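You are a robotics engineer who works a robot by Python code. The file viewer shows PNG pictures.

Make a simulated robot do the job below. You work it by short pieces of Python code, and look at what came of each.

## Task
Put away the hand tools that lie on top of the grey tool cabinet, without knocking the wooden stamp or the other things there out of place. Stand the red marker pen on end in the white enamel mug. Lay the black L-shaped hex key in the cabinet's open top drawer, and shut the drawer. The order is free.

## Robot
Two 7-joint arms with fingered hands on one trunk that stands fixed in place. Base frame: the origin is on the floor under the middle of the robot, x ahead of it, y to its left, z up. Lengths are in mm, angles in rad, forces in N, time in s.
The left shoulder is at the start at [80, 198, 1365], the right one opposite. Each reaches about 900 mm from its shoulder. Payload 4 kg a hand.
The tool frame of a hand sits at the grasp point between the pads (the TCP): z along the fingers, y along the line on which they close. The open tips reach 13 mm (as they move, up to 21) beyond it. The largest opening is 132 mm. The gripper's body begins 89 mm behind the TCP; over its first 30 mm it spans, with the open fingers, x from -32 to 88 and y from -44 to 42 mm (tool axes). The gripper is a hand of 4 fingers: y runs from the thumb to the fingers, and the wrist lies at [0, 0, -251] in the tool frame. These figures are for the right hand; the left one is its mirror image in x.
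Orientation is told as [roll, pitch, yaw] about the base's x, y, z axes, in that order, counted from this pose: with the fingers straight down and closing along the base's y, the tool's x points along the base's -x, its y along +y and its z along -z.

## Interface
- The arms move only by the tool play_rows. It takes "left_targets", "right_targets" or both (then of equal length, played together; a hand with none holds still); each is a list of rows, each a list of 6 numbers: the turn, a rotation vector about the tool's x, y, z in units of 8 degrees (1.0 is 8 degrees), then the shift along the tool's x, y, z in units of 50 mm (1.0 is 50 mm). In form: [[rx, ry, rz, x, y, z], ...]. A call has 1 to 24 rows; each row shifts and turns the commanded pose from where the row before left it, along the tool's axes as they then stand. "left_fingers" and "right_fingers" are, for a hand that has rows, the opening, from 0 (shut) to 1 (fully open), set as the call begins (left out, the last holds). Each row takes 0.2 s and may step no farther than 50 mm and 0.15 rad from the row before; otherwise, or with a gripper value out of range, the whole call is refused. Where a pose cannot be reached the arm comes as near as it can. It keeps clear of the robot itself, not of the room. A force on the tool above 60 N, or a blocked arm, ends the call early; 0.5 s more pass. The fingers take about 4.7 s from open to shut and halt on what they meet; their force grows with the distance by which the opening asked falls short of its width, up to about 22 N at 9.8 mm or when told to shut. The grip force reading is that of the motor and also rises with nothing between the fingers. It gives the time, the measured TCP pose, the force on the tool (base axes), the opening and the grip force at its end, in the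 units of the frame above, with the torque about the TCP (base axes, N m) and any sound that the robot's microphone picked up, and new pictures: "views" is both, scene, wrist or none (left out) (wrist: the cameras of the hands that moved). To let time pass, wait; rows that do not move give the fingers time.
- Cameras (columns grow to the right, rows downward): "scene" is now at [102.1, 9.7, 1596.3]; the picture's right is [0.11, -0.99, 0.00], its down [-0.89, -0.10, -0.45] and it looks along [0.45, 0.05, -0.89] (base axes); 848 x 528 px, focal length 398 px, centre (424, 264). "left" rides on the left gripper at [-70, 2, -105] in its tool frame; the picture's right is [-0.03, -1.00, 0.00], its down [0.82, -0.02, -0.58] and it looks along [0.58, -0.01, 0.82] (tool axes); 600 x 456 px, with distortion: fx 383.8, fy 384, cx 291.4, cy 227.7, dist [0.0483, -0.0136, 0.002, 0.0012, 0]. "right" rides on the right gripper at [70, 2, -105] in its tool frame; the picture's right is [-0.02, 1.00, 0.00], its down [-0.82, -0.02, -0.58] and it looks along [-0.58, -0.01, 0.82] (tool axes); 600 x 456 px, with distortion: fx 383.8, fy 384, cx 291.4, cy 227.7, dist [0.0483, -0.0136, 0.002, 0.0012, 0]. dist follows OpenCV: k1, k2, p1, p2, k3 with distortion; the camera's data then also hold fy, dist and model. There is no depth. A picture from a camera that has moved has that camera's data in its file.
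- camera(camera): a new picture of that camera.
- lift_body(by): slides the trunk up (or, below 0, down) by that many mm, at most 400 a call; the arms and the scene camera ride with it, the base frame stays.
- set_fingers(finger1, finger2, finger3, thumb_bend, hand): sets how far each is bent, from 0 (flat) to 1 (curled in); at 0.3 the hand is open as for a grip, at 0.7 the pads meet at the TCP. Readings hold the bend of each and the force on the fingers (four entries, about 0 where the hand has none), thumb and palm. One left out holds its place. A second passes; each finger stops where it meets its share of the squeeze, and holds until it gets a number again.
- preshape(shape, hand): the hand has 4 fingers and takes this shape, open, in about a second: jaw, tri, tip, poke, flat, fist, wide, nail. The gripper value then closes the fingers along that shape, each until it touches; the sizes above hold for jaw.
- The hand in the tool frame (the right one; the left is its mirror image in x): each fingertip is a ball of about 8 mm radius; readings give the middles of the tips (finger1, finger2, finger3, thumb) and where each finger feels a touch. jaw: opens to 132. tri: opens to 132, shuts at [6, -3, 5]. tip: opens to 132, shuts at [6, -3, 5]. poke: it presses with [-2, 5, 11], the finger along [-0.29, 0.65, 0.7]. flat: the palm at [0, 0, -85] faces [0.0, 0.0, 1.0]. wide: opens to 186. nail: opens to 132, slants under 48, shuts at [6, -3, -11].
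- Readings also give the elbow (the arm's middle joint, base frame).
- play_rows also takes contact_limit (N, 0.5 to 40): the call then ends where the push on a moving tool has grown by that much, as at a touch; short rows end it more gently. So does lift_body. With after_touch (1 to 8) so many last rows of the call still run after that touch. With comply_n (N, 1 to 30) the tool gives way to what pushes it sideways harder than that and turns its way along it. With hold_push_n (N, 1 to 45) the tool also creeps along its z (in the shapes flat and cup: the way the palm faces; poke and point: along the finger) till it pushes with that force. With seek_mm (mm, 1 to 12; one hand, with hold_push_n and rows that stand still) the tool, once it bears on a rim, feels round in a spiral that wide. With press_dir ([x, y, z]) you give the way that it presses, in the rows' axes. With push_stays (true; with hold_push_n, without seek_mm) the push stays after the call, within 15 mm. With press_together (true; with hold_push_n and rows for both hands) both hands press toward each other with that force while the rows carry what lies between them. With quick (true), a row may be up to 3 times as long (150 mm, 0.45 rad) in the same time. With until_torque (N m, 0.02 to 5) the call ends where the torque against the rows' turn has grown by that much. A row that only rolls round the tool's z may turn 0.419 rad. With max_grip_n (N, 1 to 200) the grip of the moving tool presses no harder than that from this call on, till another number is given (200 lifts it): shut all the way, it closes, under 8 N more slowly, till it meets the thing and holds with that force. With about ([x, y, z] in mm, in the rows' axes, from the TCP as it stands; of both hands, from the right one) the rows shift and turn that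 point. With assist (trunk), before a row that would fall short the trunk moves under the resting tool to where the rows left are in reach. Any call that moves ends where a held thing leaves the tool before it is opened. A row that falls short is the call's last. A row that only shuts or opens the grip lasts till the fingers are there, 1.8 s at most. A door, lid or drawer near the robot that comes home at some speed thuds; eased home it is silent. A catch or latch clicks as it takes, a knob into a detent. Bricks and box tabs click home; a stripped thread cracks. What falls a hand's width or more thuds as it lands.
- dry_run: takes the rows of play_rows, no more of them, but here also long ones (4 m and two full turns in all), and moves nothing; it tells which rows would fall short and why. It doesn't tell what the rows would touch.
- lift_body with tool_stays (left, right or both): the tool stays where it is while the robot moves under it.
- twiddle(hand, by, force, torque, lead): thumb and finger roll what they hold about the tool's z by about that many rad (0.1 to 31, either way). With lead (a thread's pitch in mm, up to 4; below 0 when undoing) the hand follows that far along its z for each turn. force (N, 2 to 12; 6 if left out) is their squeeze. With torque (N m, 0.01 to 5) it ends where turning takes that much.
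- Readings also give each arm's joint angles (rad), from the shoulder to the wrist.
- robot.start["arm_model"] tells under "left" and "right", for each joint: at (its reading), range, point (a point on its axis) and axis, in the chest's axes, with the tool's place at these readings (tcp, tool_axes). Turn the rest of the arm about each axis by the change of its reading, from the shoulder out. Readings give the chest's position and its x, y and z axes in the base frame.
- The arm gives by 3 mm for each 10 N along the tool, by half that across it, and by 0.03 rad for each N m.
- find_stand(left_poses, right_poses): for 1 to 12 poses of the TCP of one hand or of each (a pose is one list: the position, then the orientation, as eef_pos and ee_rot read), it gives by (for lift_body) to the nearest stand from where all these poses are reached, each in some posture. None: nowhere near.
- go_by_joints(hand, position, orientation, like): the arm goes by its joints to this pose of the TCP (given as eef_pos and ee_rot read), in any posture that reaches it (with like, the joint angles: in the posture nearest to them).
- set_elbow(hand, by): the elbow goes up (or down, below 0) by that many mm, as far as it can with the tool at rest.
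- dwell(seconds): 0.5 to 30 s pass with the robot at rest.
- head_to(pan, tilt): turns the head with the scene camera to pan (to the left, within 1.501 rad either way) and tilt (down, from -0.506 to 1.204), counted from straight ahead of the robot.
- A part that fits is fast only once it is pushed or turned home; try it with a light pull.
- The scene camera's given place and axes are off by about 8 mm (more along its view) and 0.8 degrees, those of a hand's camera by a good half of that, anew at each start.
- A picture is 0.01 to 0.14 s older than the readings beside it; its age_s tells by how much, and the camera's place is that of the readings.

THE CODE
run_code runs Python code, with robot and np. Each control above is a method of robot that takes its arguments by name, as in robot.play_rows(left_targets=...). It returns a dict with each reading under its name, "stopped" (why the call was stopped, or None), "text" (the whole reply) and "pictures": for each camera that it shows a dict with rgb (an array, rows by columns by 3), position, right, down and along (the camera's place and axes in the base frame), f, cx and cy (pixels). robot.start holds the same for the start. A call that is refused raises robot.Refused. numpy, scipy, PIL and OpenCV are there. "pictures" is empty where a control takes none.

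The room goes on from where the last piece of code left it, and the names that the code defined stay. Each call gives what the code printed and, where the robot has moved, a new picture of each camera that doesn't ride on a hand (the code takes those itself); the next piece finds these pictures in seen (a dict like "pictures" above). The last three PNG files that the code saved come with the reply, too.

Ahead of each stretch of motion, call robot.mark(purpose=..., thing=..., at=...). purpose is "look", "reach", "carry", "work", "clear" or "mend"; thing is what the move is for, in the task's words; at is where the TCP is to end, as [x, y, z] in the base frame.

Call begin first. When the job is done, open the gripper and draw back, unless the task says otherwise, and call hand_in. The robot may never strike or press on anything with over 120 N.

Request:
begin()

```text
The code runs in /workdir/runs/start0.
time: 0.0
left_eef_pos: [422.8, 444.2, 1058.2]
left_ee_rot: [-0.002, 0.002, 0.0]
left_force: [-0.5, -0.4, -0.3]
left_moment: [0.0, 0.01, 0.0]
left_finger_gap: 131.8
left_finger_force: 0.0
left_shape: jaw
left_bend: [0.3, 0.3, 0.3, 0.3]
left_finger forces: [0.0, 0.0, 0.0, 0.0, 0.0, 0.1]
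left_fingertips: [[-18.0, 74.0, 4.8], [17.9, 74.5, 4.4], [18.0, -74.7, 5.5], [-18.3, -74.4, 5.5]]
left_joint angles: [0.625, -0.232, 1.573, 0.721, 1.847, 2.861, 2.793]
left_elbow: [191.1, 275.6, 1195.7]
right_eef_pos: [635.7, -17.5, 1057.7]
right_ee_rot: [0.0, 0.001, 0.0]
right_force: [0.6, -1.2, 0.1]
right_moment: [-0.02, 0.03, -0.01]
right_finger_gap: 131.9
right_finger_force: 0.0
right_shape: jaw
right_bend: [0.3, 0.3, 0.3, 0.3]
right_finger forces: [0.1, 0.1, 0.0, 0.1, 0.0, 0.0]
right_fingertips: [[18.3, 73.7, 5.9], [-17.4, 74.2, 4.6], [-18.9, -73.7, 4.4], [17.7, -73.8, 5.5]]
right_joint angles: [-0.312, 1.0, -0.103, 1.169, 1.834, 2.873, 0.574]
right_elbow: [362.6, -106.5, 1194.9]
trunk travel left (down, up): [-774.0, 66.0]
chest position: [3.7, 2.4, 1364.7]
chest axes: [[1.0, 0.0004, -0.0028], [-0.0004, 1.0, -0.0012], [0.0028, 0.0012, 1.0]]
head pan, tilt: [0.115, 1.096]
at 0 s; pictures: scene
```

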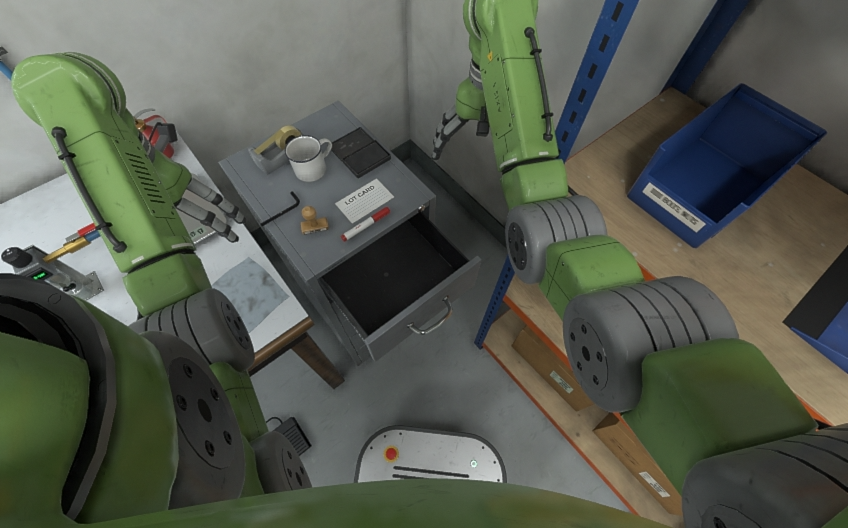

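```python
from PIL import Image
import cv2, json
print(robot.start.keys())
print(robot.start['arm_model'])
P={}
for c in ['scene','left','right']:
    r=robot.camera(camera=c)
    p=r['pictures'][c]; P[c]=p
    print(c,{k:v for k,v in p.items() if k!='rgb'})
    Image.fromarray(p['rgb']).save(c+'0.png')
im=Image.fromarray(P['scene']['rgb']).crop((200,80,500,380)).resize((1200,1200),Image.BICUBIC); im.save('zoom.png')
```

```text
dict_keys(['stopped', 'text', 'time', 'left_eef_pos', 'left_ee_rot', 'left_force', 'left_moment', 'left_finger_gap', 'left_finger_force', 'left_shape', 'left_bend', 'left_finger forces', 'left_fingertips', 'left_joint angles', 'left_elbow', 'right_eef_pos', 'right_ee_rot', 'right_force', 'right_moment', 'right_finger_gap', 'right_finger_force', 'right_shape', 'right_bend', 'right_finger forces', 'right_fingertips', 'right_joint angles', 'right_elbow', 'trunk travel left (down, up)', 'chest position', 'chest axes', 'head pan, tilt', 'pictures', 'arm_model'])
{'left': {'at': [0.62535, -0.23161, 1.57324, 0.72047, 1.84673, 2.86129, 2.79183], 'range': [[-1.8675, 1.8675], [-1.15192, 2.16421], [-0.45379, 1.65806], [0.03491, 2.56563], [-2.86234, 2.86234], [-2.86234, 2.86234], [-3.00197, 3.00197]], 'point': [[75.9, 195.8, 100.6], [76.2, 195.9, 0.6], [45.4, 173.5, -163.0], [184.6, 274.1, -165.5], [268.2, 334.4, -150.9], [416.2, 441.4, -52.5], [416.5, 441.5, -122.5]], 'axis': [[-0.0028, -0.0012, 1.0], [0.5854, -0.8108, 0.0007], [0.5854, -0.8108, 0.0007], [0.5854, -0.8108, 0.0007], [-0.7135, -0.5155, -0.4744], [-0.8157, -0.2976, 0.496], [-0.0046, -0.0014, 1.0]], 'slides': [False, False, False, False, False, False, False], 'tcp': [417.4, 441.7, -303.8], 'tool_axes': [[-1.0, -0.0003, -0.0046], [-0.0003, 1.0, 0.0014], [0.0046, 0.0014, -1.0]]}, 'right': {'at':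 [-0.31172, 0.9999, -0.10385, 1.16937, 1.83417, 2.87334, 0.57491], 'range': [[-1.8675, 1.8675], [-1.15192, 2.16421], [-0.45379, 1.65806], [0.03491, 2.56563], [-2.86234, 2.86234], [-2.86234, 2.86234], [-3.00197, 3.00197]], 'point': [[75.9, -199.3, 100.2], [76.2, -199.1, 0.1], [210.9, -155.7, -90.2], [357.4, -108.5, -166.5], [455.4, -76.9, -151.6], [628.9, -21.0, -52.6], [629.3, -20.9, -122.6]], 'axis': [[0.0028, 0.0012, -1.0], [0.3068, -0.9518, -0.0003], [0.3068, -0.9518, -0.0003], [0.3068, -0.9518, -0.0003], [0.8364, 0.2694, 0.4773], [0.729, 0.4719, -0.4959], [0.0048, 0.0016, -1.0]], 'slides': [False, False, False, False, False, False, False], 'tcp': [630.1, -20.6, -303.9], 'tool_axes': [[-1.0, -0.0002, -0.0048], [-0.0002, 1.0, 0.0016], [0.0048, 0.0016, -1.0]]}}
scene {'position': array([ 102.1,    9.7, 1596.3]), 'right': array([ 1.145e-01, -9.934e-01,  9.000e-04]), 'down': array([-0.885 , -0.1024, -0.4541]), 'along': array([ 0.4512,  0.0512, -0.8909]), 'f': 398.1, 'cx': 424.0, 'cy': 264.0, 'age_s': 0.019}
left {'position': array([ 492.8,  445.5, 1162.2]), 'right': array([ 2.750e-02, -9.997e-01,  1.000e-04]), 'down': array([-0.8155, -0.0224,  0.5783]), 'along': array([-0.5781, -0.0161, -0.8158]), 'f': 383.8, 'cx': 291.4, 'cy': 227.7, 'fy': 384.0, 'dist': array([ 0.0483, -0.0136,  0.002 ,  0.0012,  0.    ]), 'model': 'radial', 'age_s': 0.026}
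right {'position': array([ 565.7,  -15.6, 1161.2]), 'right': array([ 0.0261,  0.9997, -0.0013]), 'down': array([ 0.8166, -0.0206,  0.5768]), 'along': array([ 0.5766, -0.0161, -0.8169]), 'f': 383.8, 'cx': 291.4, 'cy': 227.7, 'fy': 384.0, 'dist': array([ 0.0483, -0.0136,  0.002 ,  0.0012,  0.    ]), 'model': 'radial', 'age_s': 0.018}
at 0 s; pictures: left0.png, right0.png, zoom.png
```

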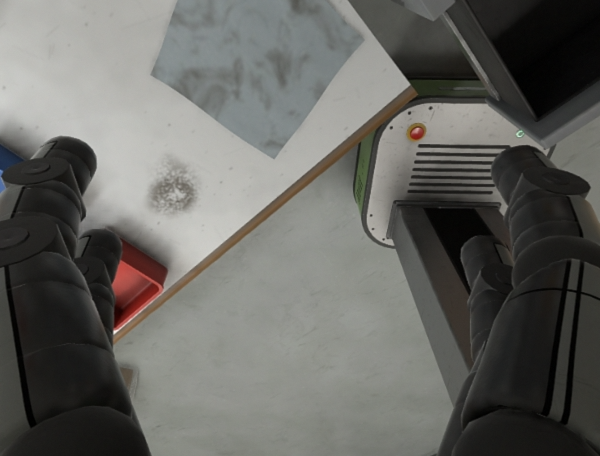

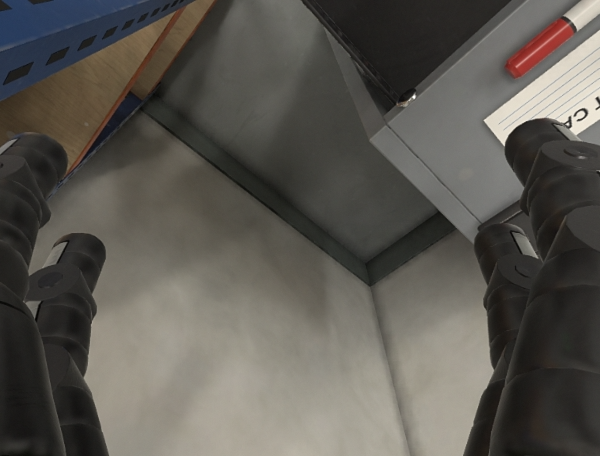

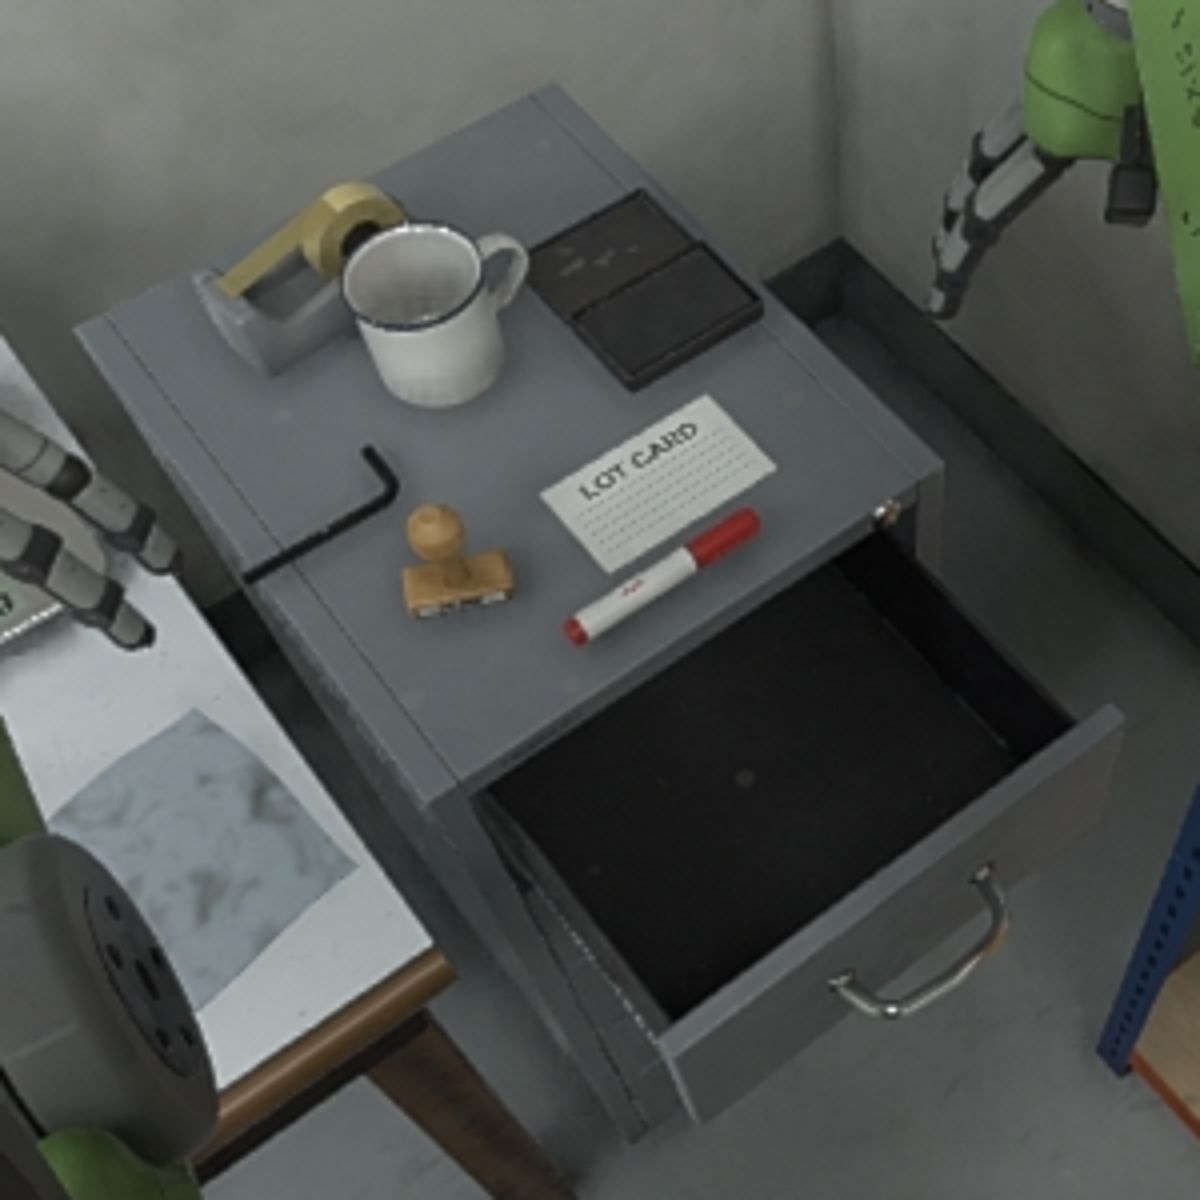

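```python
from scipy.spatial.transform import Rotation as Rot
def ray(p,u,v):
    if 'dist' in p:
        K=np.array([[p['f'],0,p['cx']],[0,p['fy'],p['cy']],[0,0,1]])
        x,y=cv2.undistortPoints(np.array([[[u,v]]],float),K,np.array(p['dist']))[0,0]
    else:
        x,y=(u-p['cx'])/p['f'],(v-p['cy'])/p['f']
    d=x*np.array(p['right'])+y*np.array(p['down'])+np.array(p['along'])
    return np.array(p['position'],float),d/np.linalg.norm(d)
def onz(p,u,v,z):
    o,d=ray(p,u,v); return o+d*(z-o[2])/d[2]
def tri(*obs):
    A=np.zeros((3,3));b=np.zeros(3);R=[ray(*o) for o in obs]
    for o,d in R:
        M=np.eye(3)-np.outer(d,d);A+=M;b+=M@o
    X=np.linalg.solve(A,b)
    return X.round(1),[round(float(np.linalg.norm(np.cross(X-o,d))),1) for o,d in R]
def proj(p,X):
    X=np.atleast_2d(np.array(X,float))-p['position']
    c=np.stack([X@p['right'],X@p['down'],X@p['along']],1)
    if 'dist' in p:
        K=np.array([[p['f'],0,p['cx']],[0,p['fy'],p['cy']],[0,0,1]])
        return cv2.projectPoints(c,np.zeros(3),np.zeros(3),K,np.array(p['dist']))[0][:,0]
    return np.stack([p['cx']+p['f']*c[:,0]/c[:,2],p['cy']+p['f']*c[:,1]/c[:,2]],1)
def crop(p,box,s,name,gamma=1):
    a=p['rgb']
    if gamma!=1: a=(255*(a/255.)**gamma).astype(np.uint8)
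    Image.fromarray(a).crop(box).resize(((box[2]-box[0])*s,(box[3]-box[1])*s),Image.BICUBIC).save(name)
S=P['scene'];Rr=P['right'];L=P['left']
z=lambda x,y:(x/4+200-.5,y/4+80-.5)
print('corner',tri((S,*z(943,464)),(Rr,370,139)))
print('red',tri((S,*z(757,522)),(Rr,509,70)))
print('card',tri((S,*z(777,467)),(Rr,484,120)))
print('lock',tri((S,*z(885,514)),(Rr,407,97)))
print('table corner',tri((S,*z(433,945)),(L,411,86)))
print('cloth corner',tri((S,*z(358,868)),(L,364,39)))
print('drawer corner',tri((S,*z(665,1050)),(L,543,147)))
crop(Rr,(300,0,600,260),4,'a.png',0.7)
crop(L,(380,0,600,200),5,'b.png',0.7)
crop(S,(290,180,500,380),6,'c.png',0.6)
```

```text
corner (array([724.8,  57.4, 768.2]), [7.1, 7.1])
red (array([649.5, 164.1, 799.4]), [9.5, 9.5])
card (array([695.4, 158.3, 793.9]), [8.9, 8.9])
lock (array([681.2,  89.5, 770. ]), [7.1, 7.1])
table corner (array([378.5, 310.7, 726.3]), [1.0, 1.0])
cloth corner (array([422.4, 368. , 721.1]), [0.5, 0.5])
drawer corner (array([324.4, 161.7, 757.4]), [1.5, 1.5])
at 0 s; pictures: a.png, b.png, c.png
```

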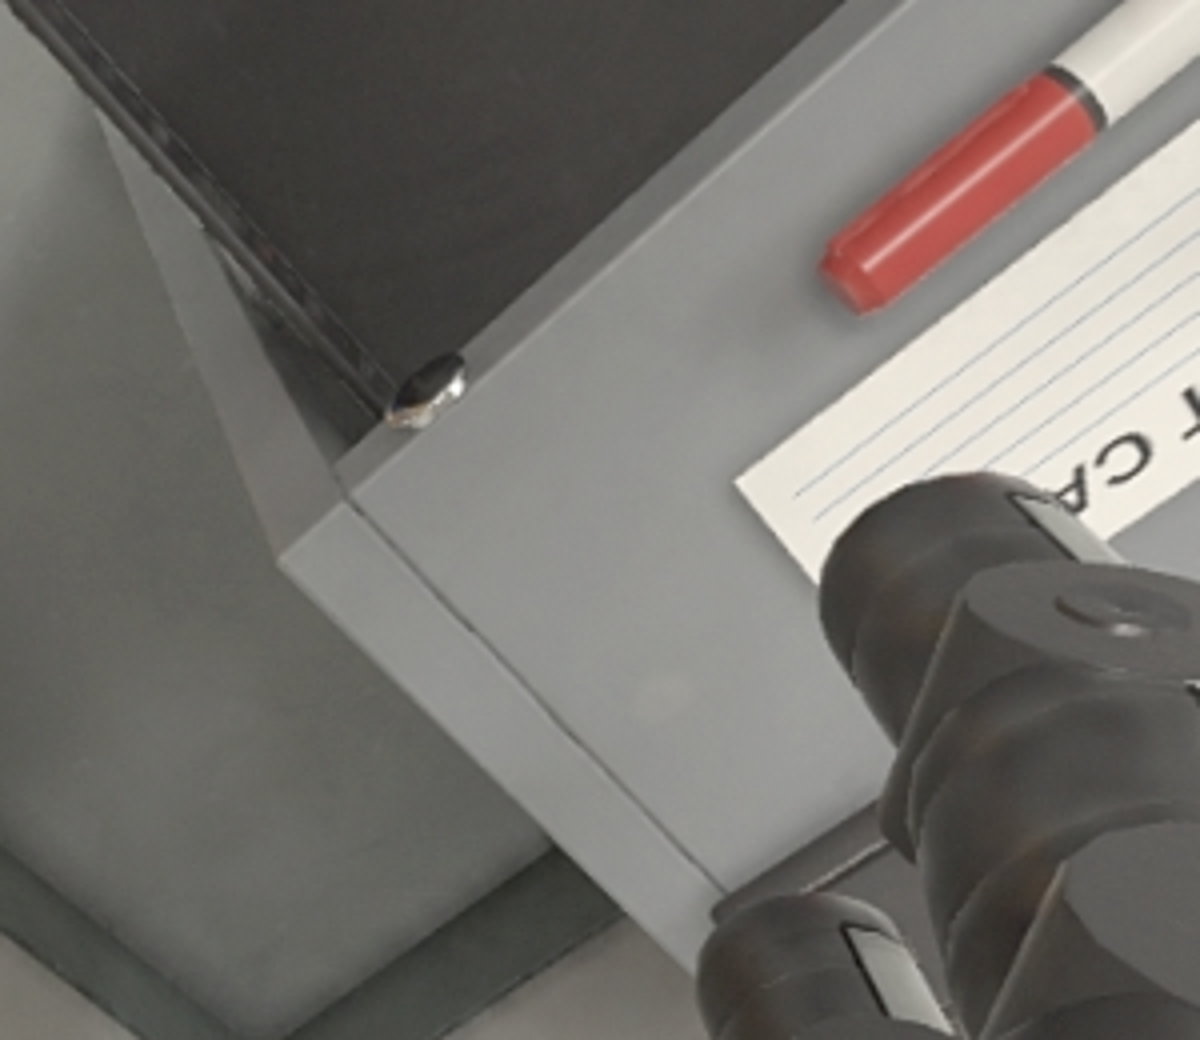

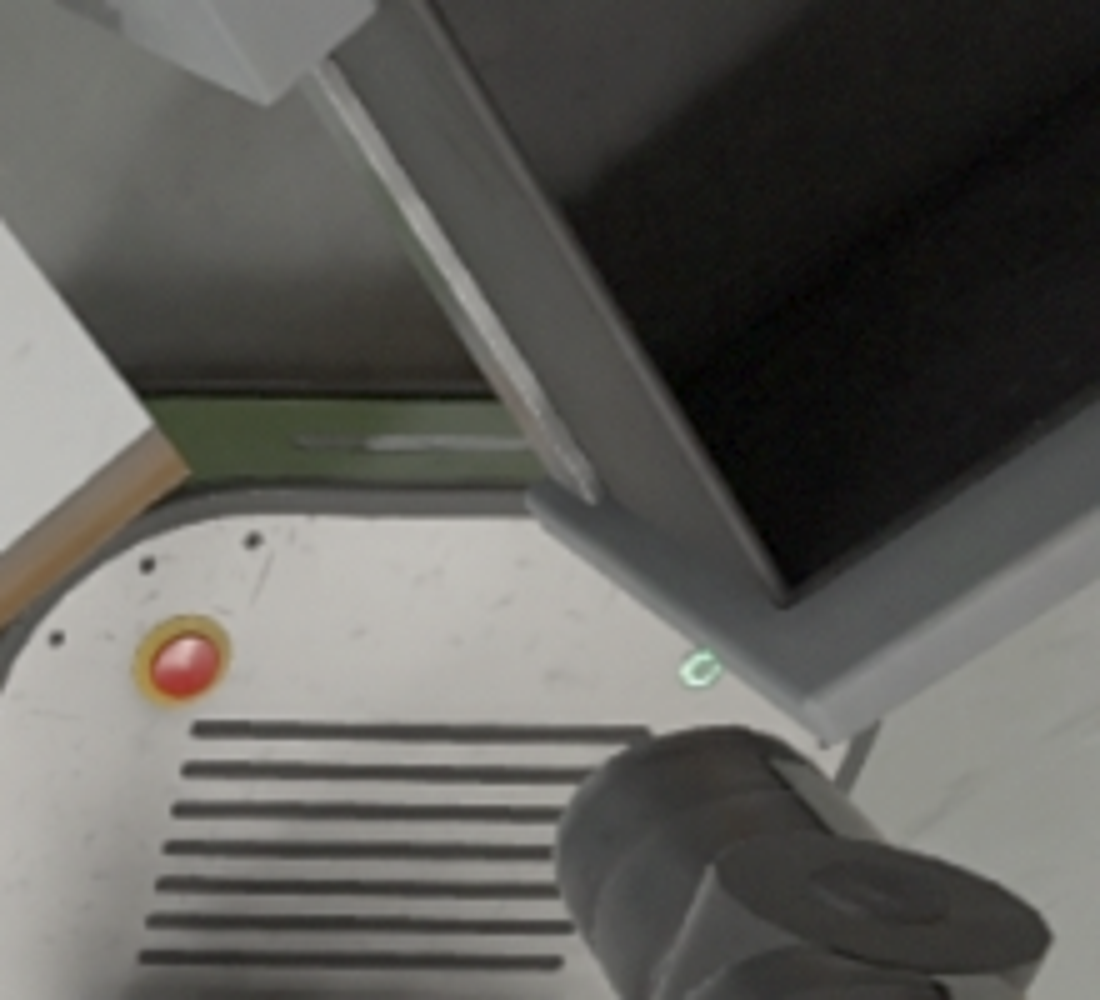

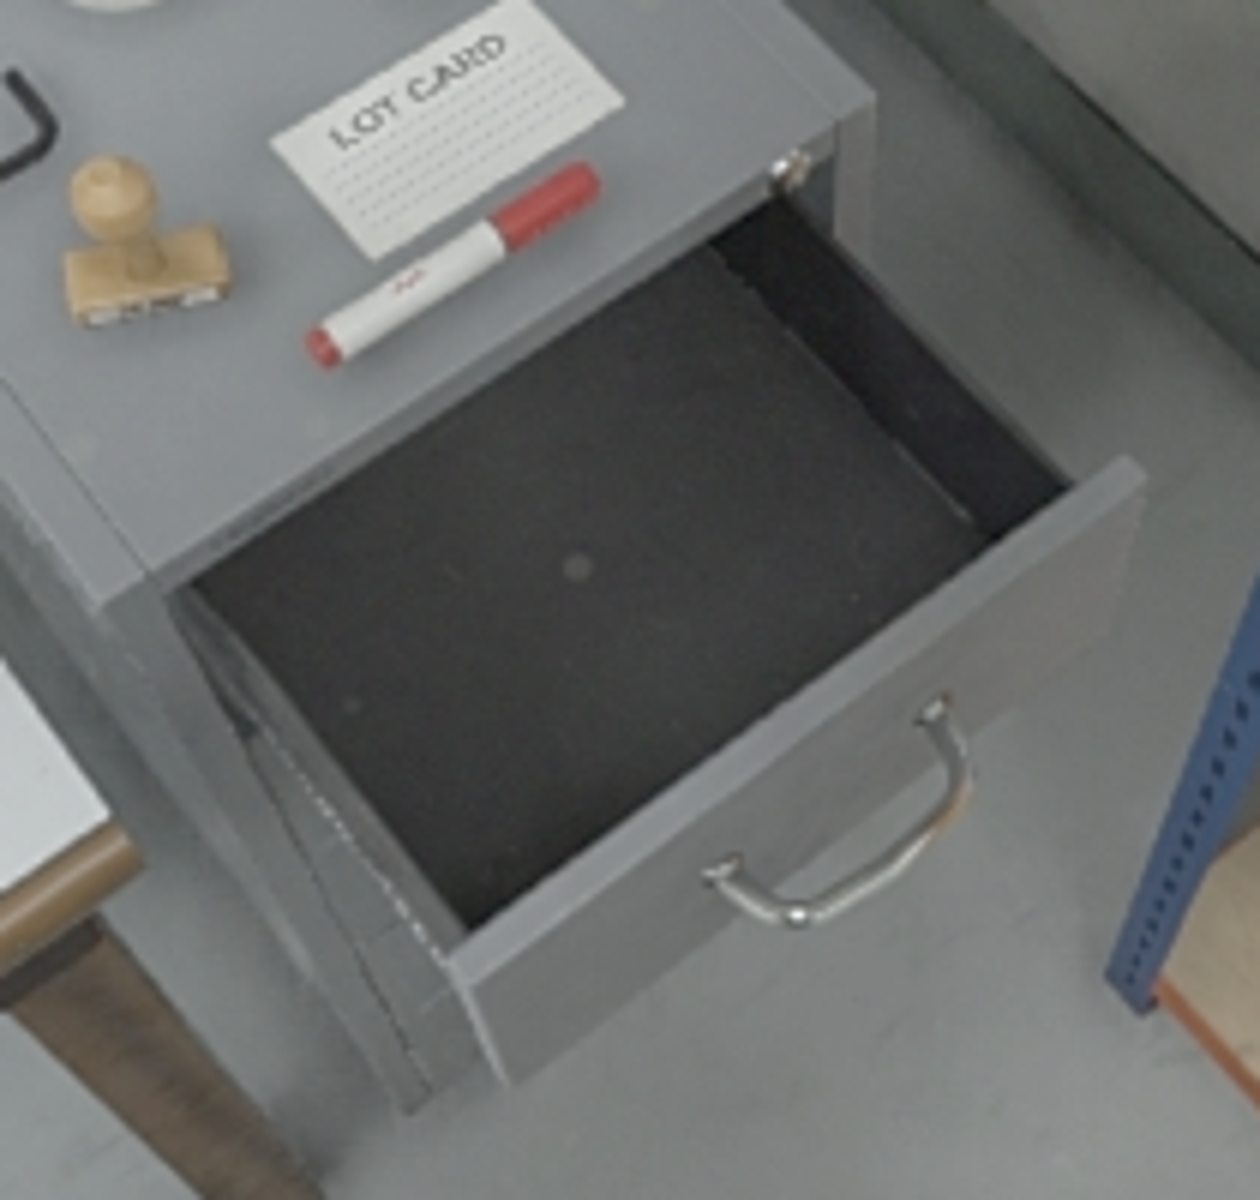

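```python
for Z in (775,795):
  print(Z)
  for n,(x,y),h in [('FL',(427,805),0),('FR',(943,464),0),('BL',(75,330),0),('BR',(553,84),0),('mk_end',(572,633),9),('mk_cap',(757,522),9),('hex_long',(247,580),4),('hex_bend',(396,494),4),('hex_short',(368,449),4),('stamp',(460,585),10),('stamp knob',(436,530),60),('mugbase',(440,355),0),('mugrim',(412,277),85),('drFL',(665,1050),-20),('drFR',(1124,718),-20),('handle',(945,980),-80)]:
    print(n,onz(S,*z(x,y),Z+h).round(0))
def Rm(rot): # ee_rot -> matrix
    return Rot.from_euler('xyz',rot).as_matrix()@np.diag([-1,1,-1.])
img=S['rgb'].copy()
big=cv2.resize(img,None,fx=5,fy=5,interpolation=cv2.INTER_CUBIC)
for h in ['left','right']:
    st=robot.start
    T=np.array(st[h+'_eef_pos'])+np.array(st[h+'_fingertips'])@Rm(st[h+'_ee_rot']).T
    uv=proj(S,T);print(h,T.round(0),uv.round(1))
    for (u,v),t in zip(uv,T):
        r=8*398/((t-S['position'])@S['along'])*5
        cv2.circle(big,(int((u+.5)*5),int((v+.5)*5)),int(r),(255,0,0),1)
Image.fromarray(big[150*5:270*5,140*5:280*5]).save('a.png')
Image.fromarray(big[70*5:190*5,400*5:540*5]).save('b.png')
```

```text
775
FL [445. 317. 775.]
FR [715.  51. 775.]
BL [758. 636. 775.]
BR [1023.  369.  775.]
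mk_end [561. 256. 784.]
mk_cap [652. 160. 784.]
hex_long [577. 461. 779.]
hex_bend [650. 388. 779.]
hex_short [682. 414. 779.]
stamp [585. 330. 785.]
stamp knob [590. 333. 835.]
mugbase [765. 389. 775.]
mugrim [754. 382. 860.]
drFL [326. 161. 755.]
drFR [557. -74. 755.]
handle [403.  16. 695.]
795
FL [437. 310. 795.]
FR [700.  50. 795.]
BL [742. 621. 795.]
BR [1000.  361.  795.]
mk_end [549. 250. 804.]
mk_cap [638. 156. 804.]
hex_long [566. 450. 799.]
hex_bend [637. 379. 799.]
hex_short [668. 404. 799.]
stamp [573. 322. 805.]
stamp knob [578. 324. 855.]
mugbase [749. 380. 795.]
mugrim [736. 372. 880.]
drFL [321. 158. 775.]
drFR [546. -72. 775.]
handle [396.  16. 715.]
left [[ 441.  518. 1053.]
 [ 405.  519. 1054.]
 [ 405.  369. 1053.]
 [ 441.  370. 1053.]] [[143.5 200.8]
 [133.5 218.6]
 [222.7 227.9]
 [230.1 209.3]]
right [[ 617.   56. 1052.]
 [ 653.   57. 1053.]
 [ 655.  -91. 1053.]
 [ 618.  -91. 1052.]] [[430.8 145.9]
 [432.6 130.9]
 [513.2 137.1]
 [512.8 152.7]]
at 0 s; pictures: a.png, b.png
```

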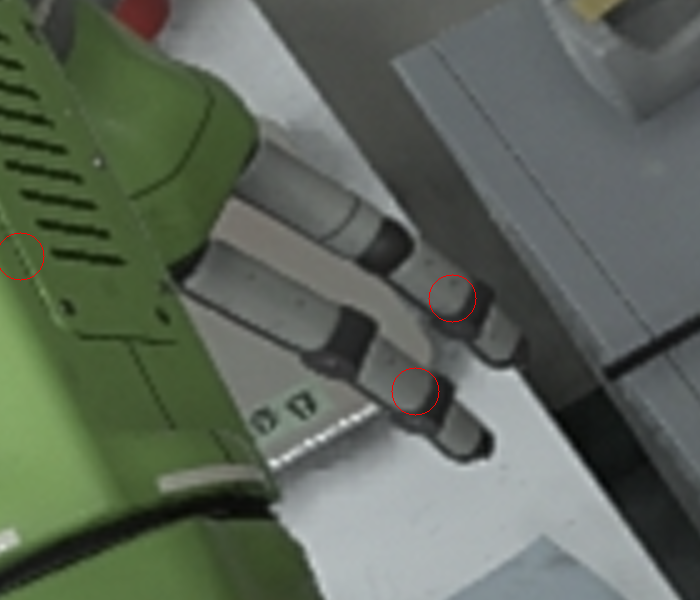

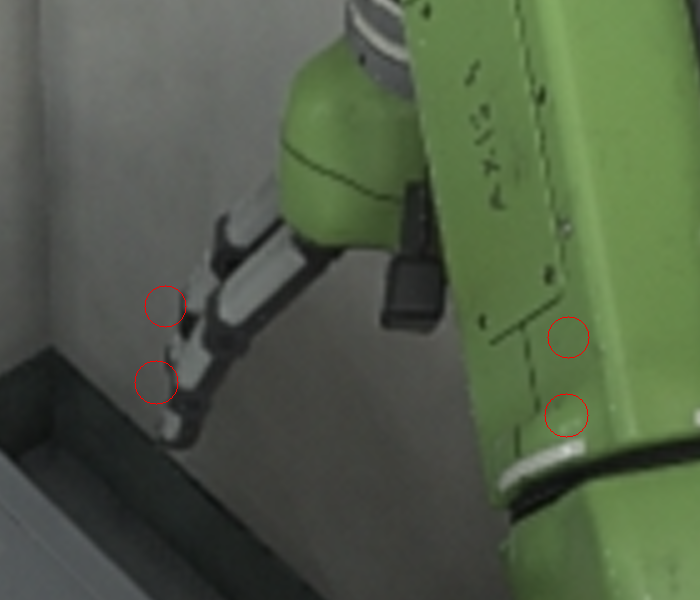

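```python
for h,n in [('left','a.png'),('right','b.png')]:
    p=P[h];s=2
    big=cv2.resize((255*(p['rgb']/255.)**0.6).astype(np.uint8),None,fx=s,fy=s,interpolation=cv2.INTER_CUBIC)
    T=np.array(st[h+'_eef_pos'])+np.array(st[h+'_fingertips'])@Rm(st[h+'_ee_rot']).T
    uv=proj(p,T);print(h,uv.round(1))
    for (u,v),t in zip(uv,T):
        d=np.random.randn(3000,3);d/=np.linalg.norm(d,axis=1)[:,None]
        hull=cv2.convexHull(((proj(p,t+8*d)+.5)*s).astype(np.int32))
        cv2.polylines(big,[hull],True,(255,0,0),1)
    Image.fromarray(big).save(n)
crop(S,(240,110,400,250),8,'c.png',0.8)
```

```text
left [[ 46.3 154.4]
 [ 79.  248.5]
 [494.1 256.2]
 [532.7 165. ]]
right [[534.3 153.9]
 [503.  249.2]
 [ 89.7 260.8]
 [ 51.6 167.8]]
at 0 s; pictures: a.png, b.png, c.png
```

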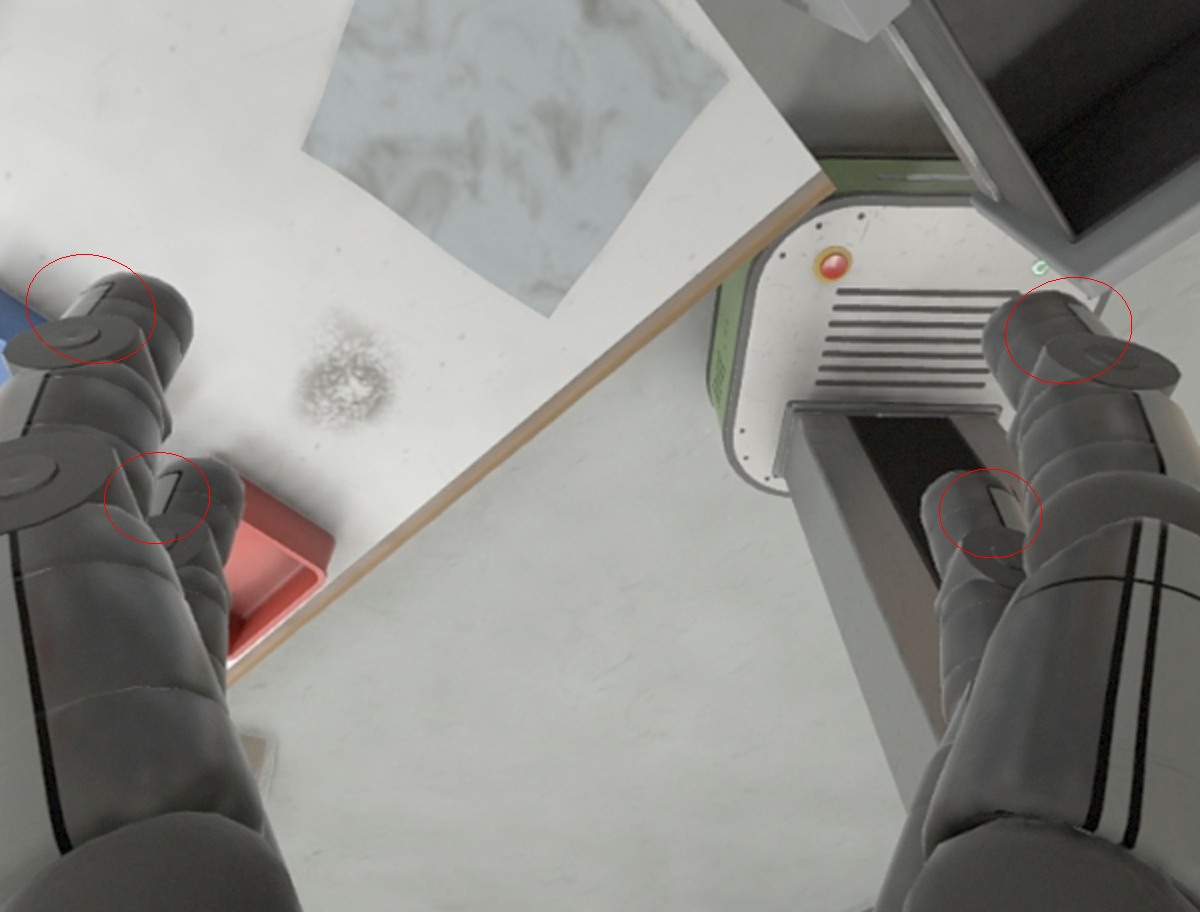

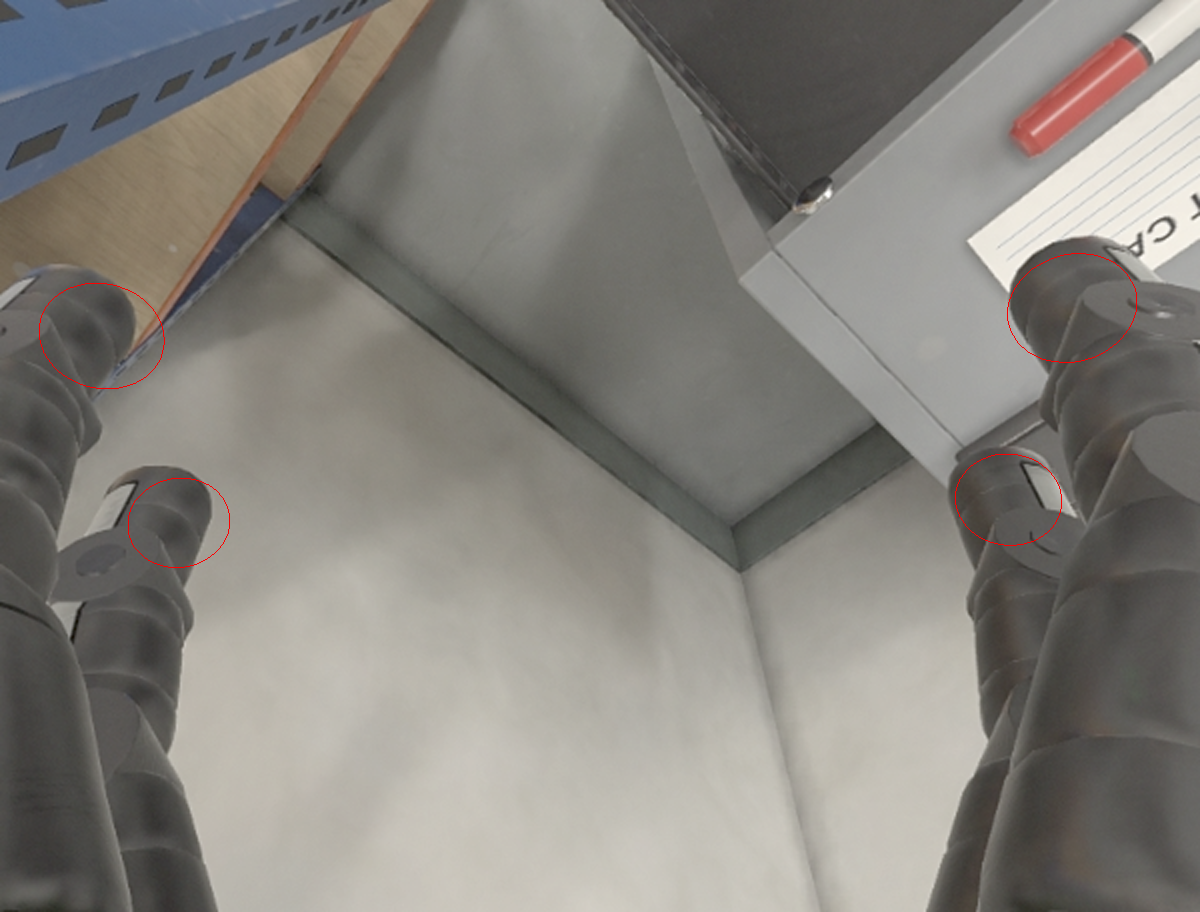

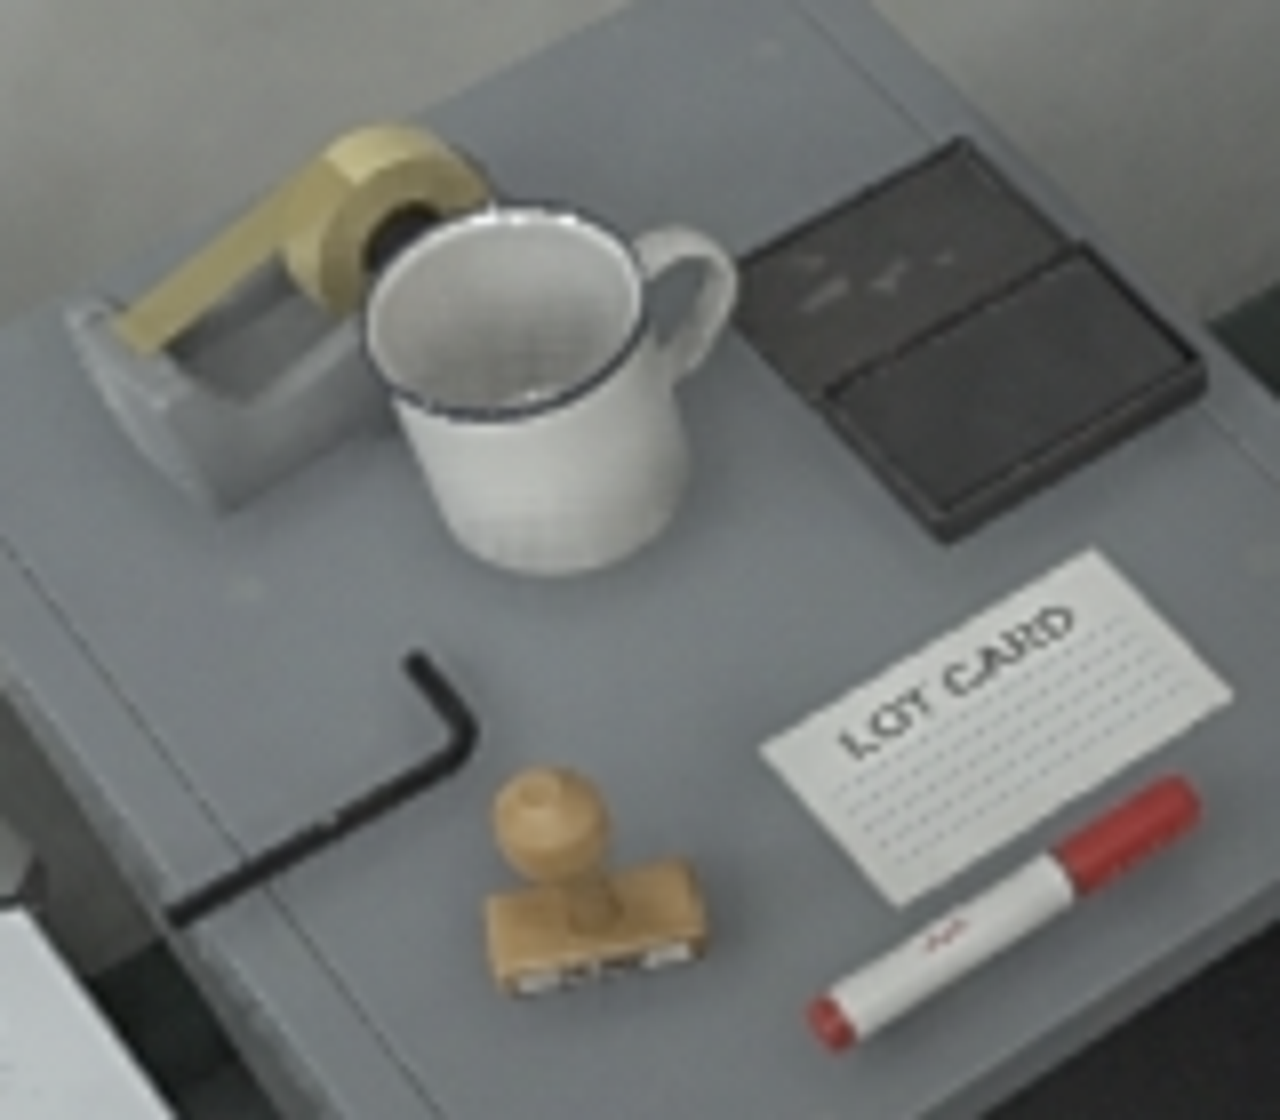

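```python
from scipy.optimize import least_squares
CAL={c:np.zeros(6) for c in ['scene','left','right']}
def cor(p,c,cal=None):
    d=(cal or CAL)[c]
    B=np.stack([p['right'],p['down'],p['along']],1).astype(float)
    U,_,Vt=np.linalg.svd(B);B=U@Vt
    q=dict(p);q['position']=np.array(p['position'])+B@d[:3]
    B2=B@Rot.from_rotvec(d[3:]).as_matrix()
    q['right'],q['down'],q['along']=B2.T
    return q
V={'S0':(S,'scene'),'L0':(L,'left'),'R0':(Rr,'right')}
def cz(box,s): return lambda x,y:(x/s+box[0]-.5,y/s+box[1]-.5)
za=cz((300,0),4);zb=cz((380,0),5);zc=cz((290,180),6);zd=cz((240,110),8);z2=cz((0,0),2)
OBS={ # name: (on top?, [(view,u,v)])
'FR':(1,[('S0',*zc(876,95)),('R0',*za(279,563))]),
'FRin':(1,[('S0',*zc(838,118)),('R0',*za(350,500))]),
'cardFR':(1,[('S0',*zc(627,101)),('R0',*za(734,481))]),
'lock':(0,[('S0',*zc(791,171)),('R0',*za(427,392))]),
'ring':(0,[('S0',*zc(499,236)),('R0',*za(1073,100))]),
'tablec':(0,[('S0',*zc(113,820)),('L0',*zb(152,425))]),
'tablec2':(0,[('S0',*zc(146,862)),('L0',*zb(190,470))]),
'cloth':(0,[('S0',*z(358,868)),('L0',*z2(729,77))]),
'drFL':(0,[('S0',*zc(462,986)),('L0',*zb(835,745))]),
'drFLb':(0,[('S0',*zc(445,961)),('L0',*zb(806,706))]),
'estop':(0,[('S0',391,453.5),('L0',*zb(185,663))]),
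'pwr':(0,[('S0',473.3,463.5),('L0',*zb(700,668))]),
'skirt':(0,[('S0',*z(840,237)),('R0',*z2(742,572))]),
}
tips=lambda r,h:np.array(r[h+'_eef_pos'])+np.array(r[h+'_fingertips'])@Rm(r[h+'_ee_rot']).T
nom={'right':np.array([[18,74,5],[-18,74,5],[-18,-74,5],[18,-74,5.]])};nom['left']=nom['right']*[-1,1,1]
TL=np.array(st['left_eef_pos'])+nom['left']@Rm(st['left_ee_rot']).T;TR=np.array(st['right_eef_pos'])+nom['right']@Rm(st['right_ee_rot']).T
KNOWN=[('S0',TL[2],233.5,237.1,1),('S0',TL[3],240.1,218.3,1),('S0',TR[0],435.1,155.1,1)]
# silhouettes: view, centre, which extreme, value
SIL=[('L0',TL[0],'r',192),('L0',TL[0],'t',272),('L0',TL[1],'r',243),('L0',TL[1],'t',457),('L0',TL[2],'l',921),('L0',TL[2],'t',471),('L0',TL[3],'l',983),('L0',TL[3],'t',291),
('R0',TR[0],'l',1009),('R0',TR[0],'t',236),('R0',TR[1],'l',948),('R0',TR[1],'t',447),('R0',TR[2],'r',211),('R0',TR[2],'t',466),('R0',TR[3],'r',135),('R0',TR[3],'t',264)]
rs=np.random.RandomState(0);SP=rs.randn(1500,3);SP/=np.linalg.norm(SP,axis=1)[:,None]
def BA(verbose=True):
    global CAL,PT,ZT
    names=list(OBS)
    x0=np.concatenate([CAL['scene'],CAL['left'],CAL['right'],[780]]+[tri(*[(cor(*V[v]),a,b) for v,a,b in OBS[n][1]])[0] for n in names])
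    def f(x,det=False):
        cal={'scene':x[:6],'left':x[6:12],'right':x[12:18]}
        C={k:cor(p,c,cal) for k,(p,c) in V.items()}
        r=list(x[:6]/[6,6,9,.012,.012,.012])+list(x[6:12]/[4,4,5,.007,.007,.007])+list(x[12:18]/[4,4,5,.007,.007,.007])
        for i,n in enumerate(names):
            X=x[19+3*i:22+3*i]
            if OBS[n][0]: r.append((X[2]-x[18])/.5)
            e=[proj(C[v],X)[0]-[a,b] for v,a,b in OBS[n][1]]
            for (v,a,b),ee in zip(OBS[n][1],e): r+=list(ee/(.5 if v[0]=='S' else 1.2))
            if det: print(n,X.round(1),np.round(e,1).tolist())
        for v,X,a,b,s in KNOWN:
            e=proj(C[v],X)[0]-[a,b];r+=list(e/s)
            if det: print('known',e.round(1))
        es=[]
        for v,X,w,val in SIL:
            uv=proj(C[v],X+8*SP);m={'r':uv[:,0].max(),'l':uv[:,0].min(),'t':uv[:,1].min()}[w]
            es.append(m-(val/2-.5));r.append(es[-1]/3)
        if det: print('sil',np.round(es,1))
        return np.array(r)
    s=least_squares(f,x0,x_scale='jac');x=s.x
    CAL={'scene':x[:6],'left':x[6:12],'right':x[12:18]};ZT=x[18]
    PT={n:x[19+3*i:22+3*i] for i,n in enumerate(names)}
    if verbose: f(x,True)
    cov=np.linalg.inv(s.jac.T@s.jac)
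    print('ZT',ZT.round(1),'+-',np.sqrt(cov[18,18]).round(1),'cost',s.cost,{k:(v[:3].round(1),np.degrees(v[3:]).round(2)) for k,v in CAL.items()})
BA()
Sc=cor(S,'scene')
for n,(x,y),h in [('FL',(427,805),0),('FR',(943,464),0),('BL',(75,330),0),('BR',(553,84),0),('mk_end',(572,633),9),('mk_cap',(757,522),9),('hex_long',(247,580),4),('hex_bend',(396,494),4),('hex_short',(368,449),4),('stamp',(460,585),10),('stamp knob',(436,530),60),('mugbase',(440,355),0),('mugrim',(412,277),85),('drFL',(665,1050),-20),('drFR',(1124,718),-20),('handle',(945,980),-80)]:
    print(n,onz(Sc,*z(x,y),ZT+h).round(0))
print('post',onz(Sc,*zc(1107,975),0),onz(Sc,*zc(1145,1015),0), 'cab foot',onz(Sc,*zc(410,1115),0))
```

```text
FR [719.8  59.5 801.3] [[0.2, -0.3], [0.4, -0.5]]
FRin [705.   74.6 801.3] [[-0.0, 0.1], [0.0, 0.1]]
cardFR [703.7 163.9 801.3] [[-0.1, 0.2], [-0.1, 0.4]]
lock [683.   91.9 791.6] [[0.0, 0.0], [0.1, 0.1]]
ring [624.1 203.3 812.4] [[-0.1, -0.1], [-0.1, -0.1]]
tablec [385.9 319.6 746.8] [[-0.0, 0.0], [0.0, -0.0]]
tablec2 [374.  306.3 736.8] [[-0.0, 0.0], [0.0, -0.0]]
cloth [428.9 375.2 749. ] [[0.4, -0.3], [-0.8, 0.7]]
drFL [329.  169.6 775.7] [[0.2, -0.1], [-0.4, 0.4]]
drFLb [337.4 177.9 774.1] [[-0.0, 0.0], [0.0, -0.0]]
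estop [140.2 129.4 248.4] [[-0.0, 0.0], [0.1, -0.1]]
pwr [ 140.6 -125.4  243. ] [[-0.1, 0.1], [0.4, -0.4]]
skirt [1648.2  272.5   52. ] [[0.0, 0.1], [0.1, 0.4]]
known [-1.1 -0. ]
known [-0.6  0.7]
known [-0.   0.2]
sil [-0.7 -0.8 -0.8 -2.   2.1 -0.2  1.4  0.9  0.1  1.6  0.5 -1.6 -1.2 -1.5
  0.4  1.2]
ZT 801.3 +- 5.2 cost 9.622190494937874 {'scene': (array([ -8. ,  -4.2, -14.2]), array([ 0.71, -0.12,  0.3 ])), 'left': (array([-0.6, -0.9, -8. ]), array([-0.27, -0.24,  0.05])), 'right': (array([1.7, 1.3, 3. ]), array([-0.24,  0.13,  0.12]))}
FL [450. 326. 801.]
FR [718.  61. 801.]
BL [766. 645. 801.]
BR [1032.  379.  801.]
mk_end [565. 265. 810.]
mk_cap [655. 169. 810.]
hex_long [583. 470. 805.]
hex_bend [655. 396. 805.]
hex_short [688. 423. 805.]
stamp [590. 338. 811.]
stamp knob [594. 341. 861.]
mugbase [771. 398. 801.]
mugrim [759. 390. 886.]
drFL [331. 171. 781.]
drFR [559. -63. 781.]
handle [407.  27. 721.]
post [ 598.92307006 -129.91205642    0.        ] [ 573.7106493  -157.24985049    0.        ] cab foot [451.08743274 330.59903183   0.        ]
at 0 s; pictures: none, as the robot has not moved
```

```python
def Rof(yaw,tilt=0): # tilt: fingers swing from down toward azimuth yaw (deg)
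    return Rot.from_euler('z',yaw,degrees=True).as_matrix()@Rot.from_euler('y',-tilt,degrees=True).as_matrix()@np.diag([-1,1,-1.])
def eul(R): return Rot.from_matrix(R@np.diag([-1,1,-1.])).as_euler('xyz')
def pose(p,R): return [float(a) for a in list(p)+list(eul(R))]
print(Rof(15,70).round(2))
LP=[pose([628,423,812],Rof(-45)),pose([628,423,930],Rof(-45)),pose([500,140,690],Rof(-45)),pose([500,140,900],Rof(-45)),pose([635,190,815],Rof(-45)),pose([765,393,1020],Rof(15,70)),pose([765,393,915],Rof(15,70))]
for q in LP: print(np.round(q,2),robot.find_stand(left_poses=[q])['text'])
print(robot.find_stand(left_poses=LP)['text'])
for t in (0,30,45,60):
    RP=[pose([390,10,730],Rof(45,t)),pose([550,170,730],Rof(45,t))]
    print(t,robot.find_stand(right_poses=RP)['text'],robot.find_stand(left_poses=LP,right_poses=RP)['text'])
print(tri((Sc,*zc(512,1087)),(cor(L,'left'),*zb(540,525))))
```

```text
[[-0.33 -0.26  0.91]
 [-0.09  0.97  0.24]
 [-0.94  0.   -0.34]]
[ 6.28e+02  4.23e+02  8.12e+02  0.00e+00  0.00e+00 -7.90e-01] by: -300.0
[ 6.28e+02  4.23e+02  9.30e+02  0.00e+00  0.00e+00 -7.90e-01] by: -200.0
[500.   140.   690.     0.     0.    -0.79] by: -200.0
[ 5.0e+02  1.4e+02  9.0e+02  0.0e+00  0.0e+00 -7.9e-01] by: 0.0
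[ 6.35e+02  1.90e+02  8.15e+02  0.00e+00  0.00e+00 -7.90e-01] by: -300.0
[ 7.65e+02  3.93e+02  1.02e+03  0.00e+00 -1.22e+00  2.60e-01] by: -100.0
[ 7.65e+02  3.93e+02  9.15e+02  0.00e+00 -1.22e+00  2.60e-01] by: -200.0
by: None
0 by: -300.0 by: None
30 by: -200.0 by: None
45 by: -200.0 by: None
60 by: -200.0 by: None
(array([329.3, 169.8, 625.8]), [1.1, 1.1])
at 0 s; pictures: scene
```

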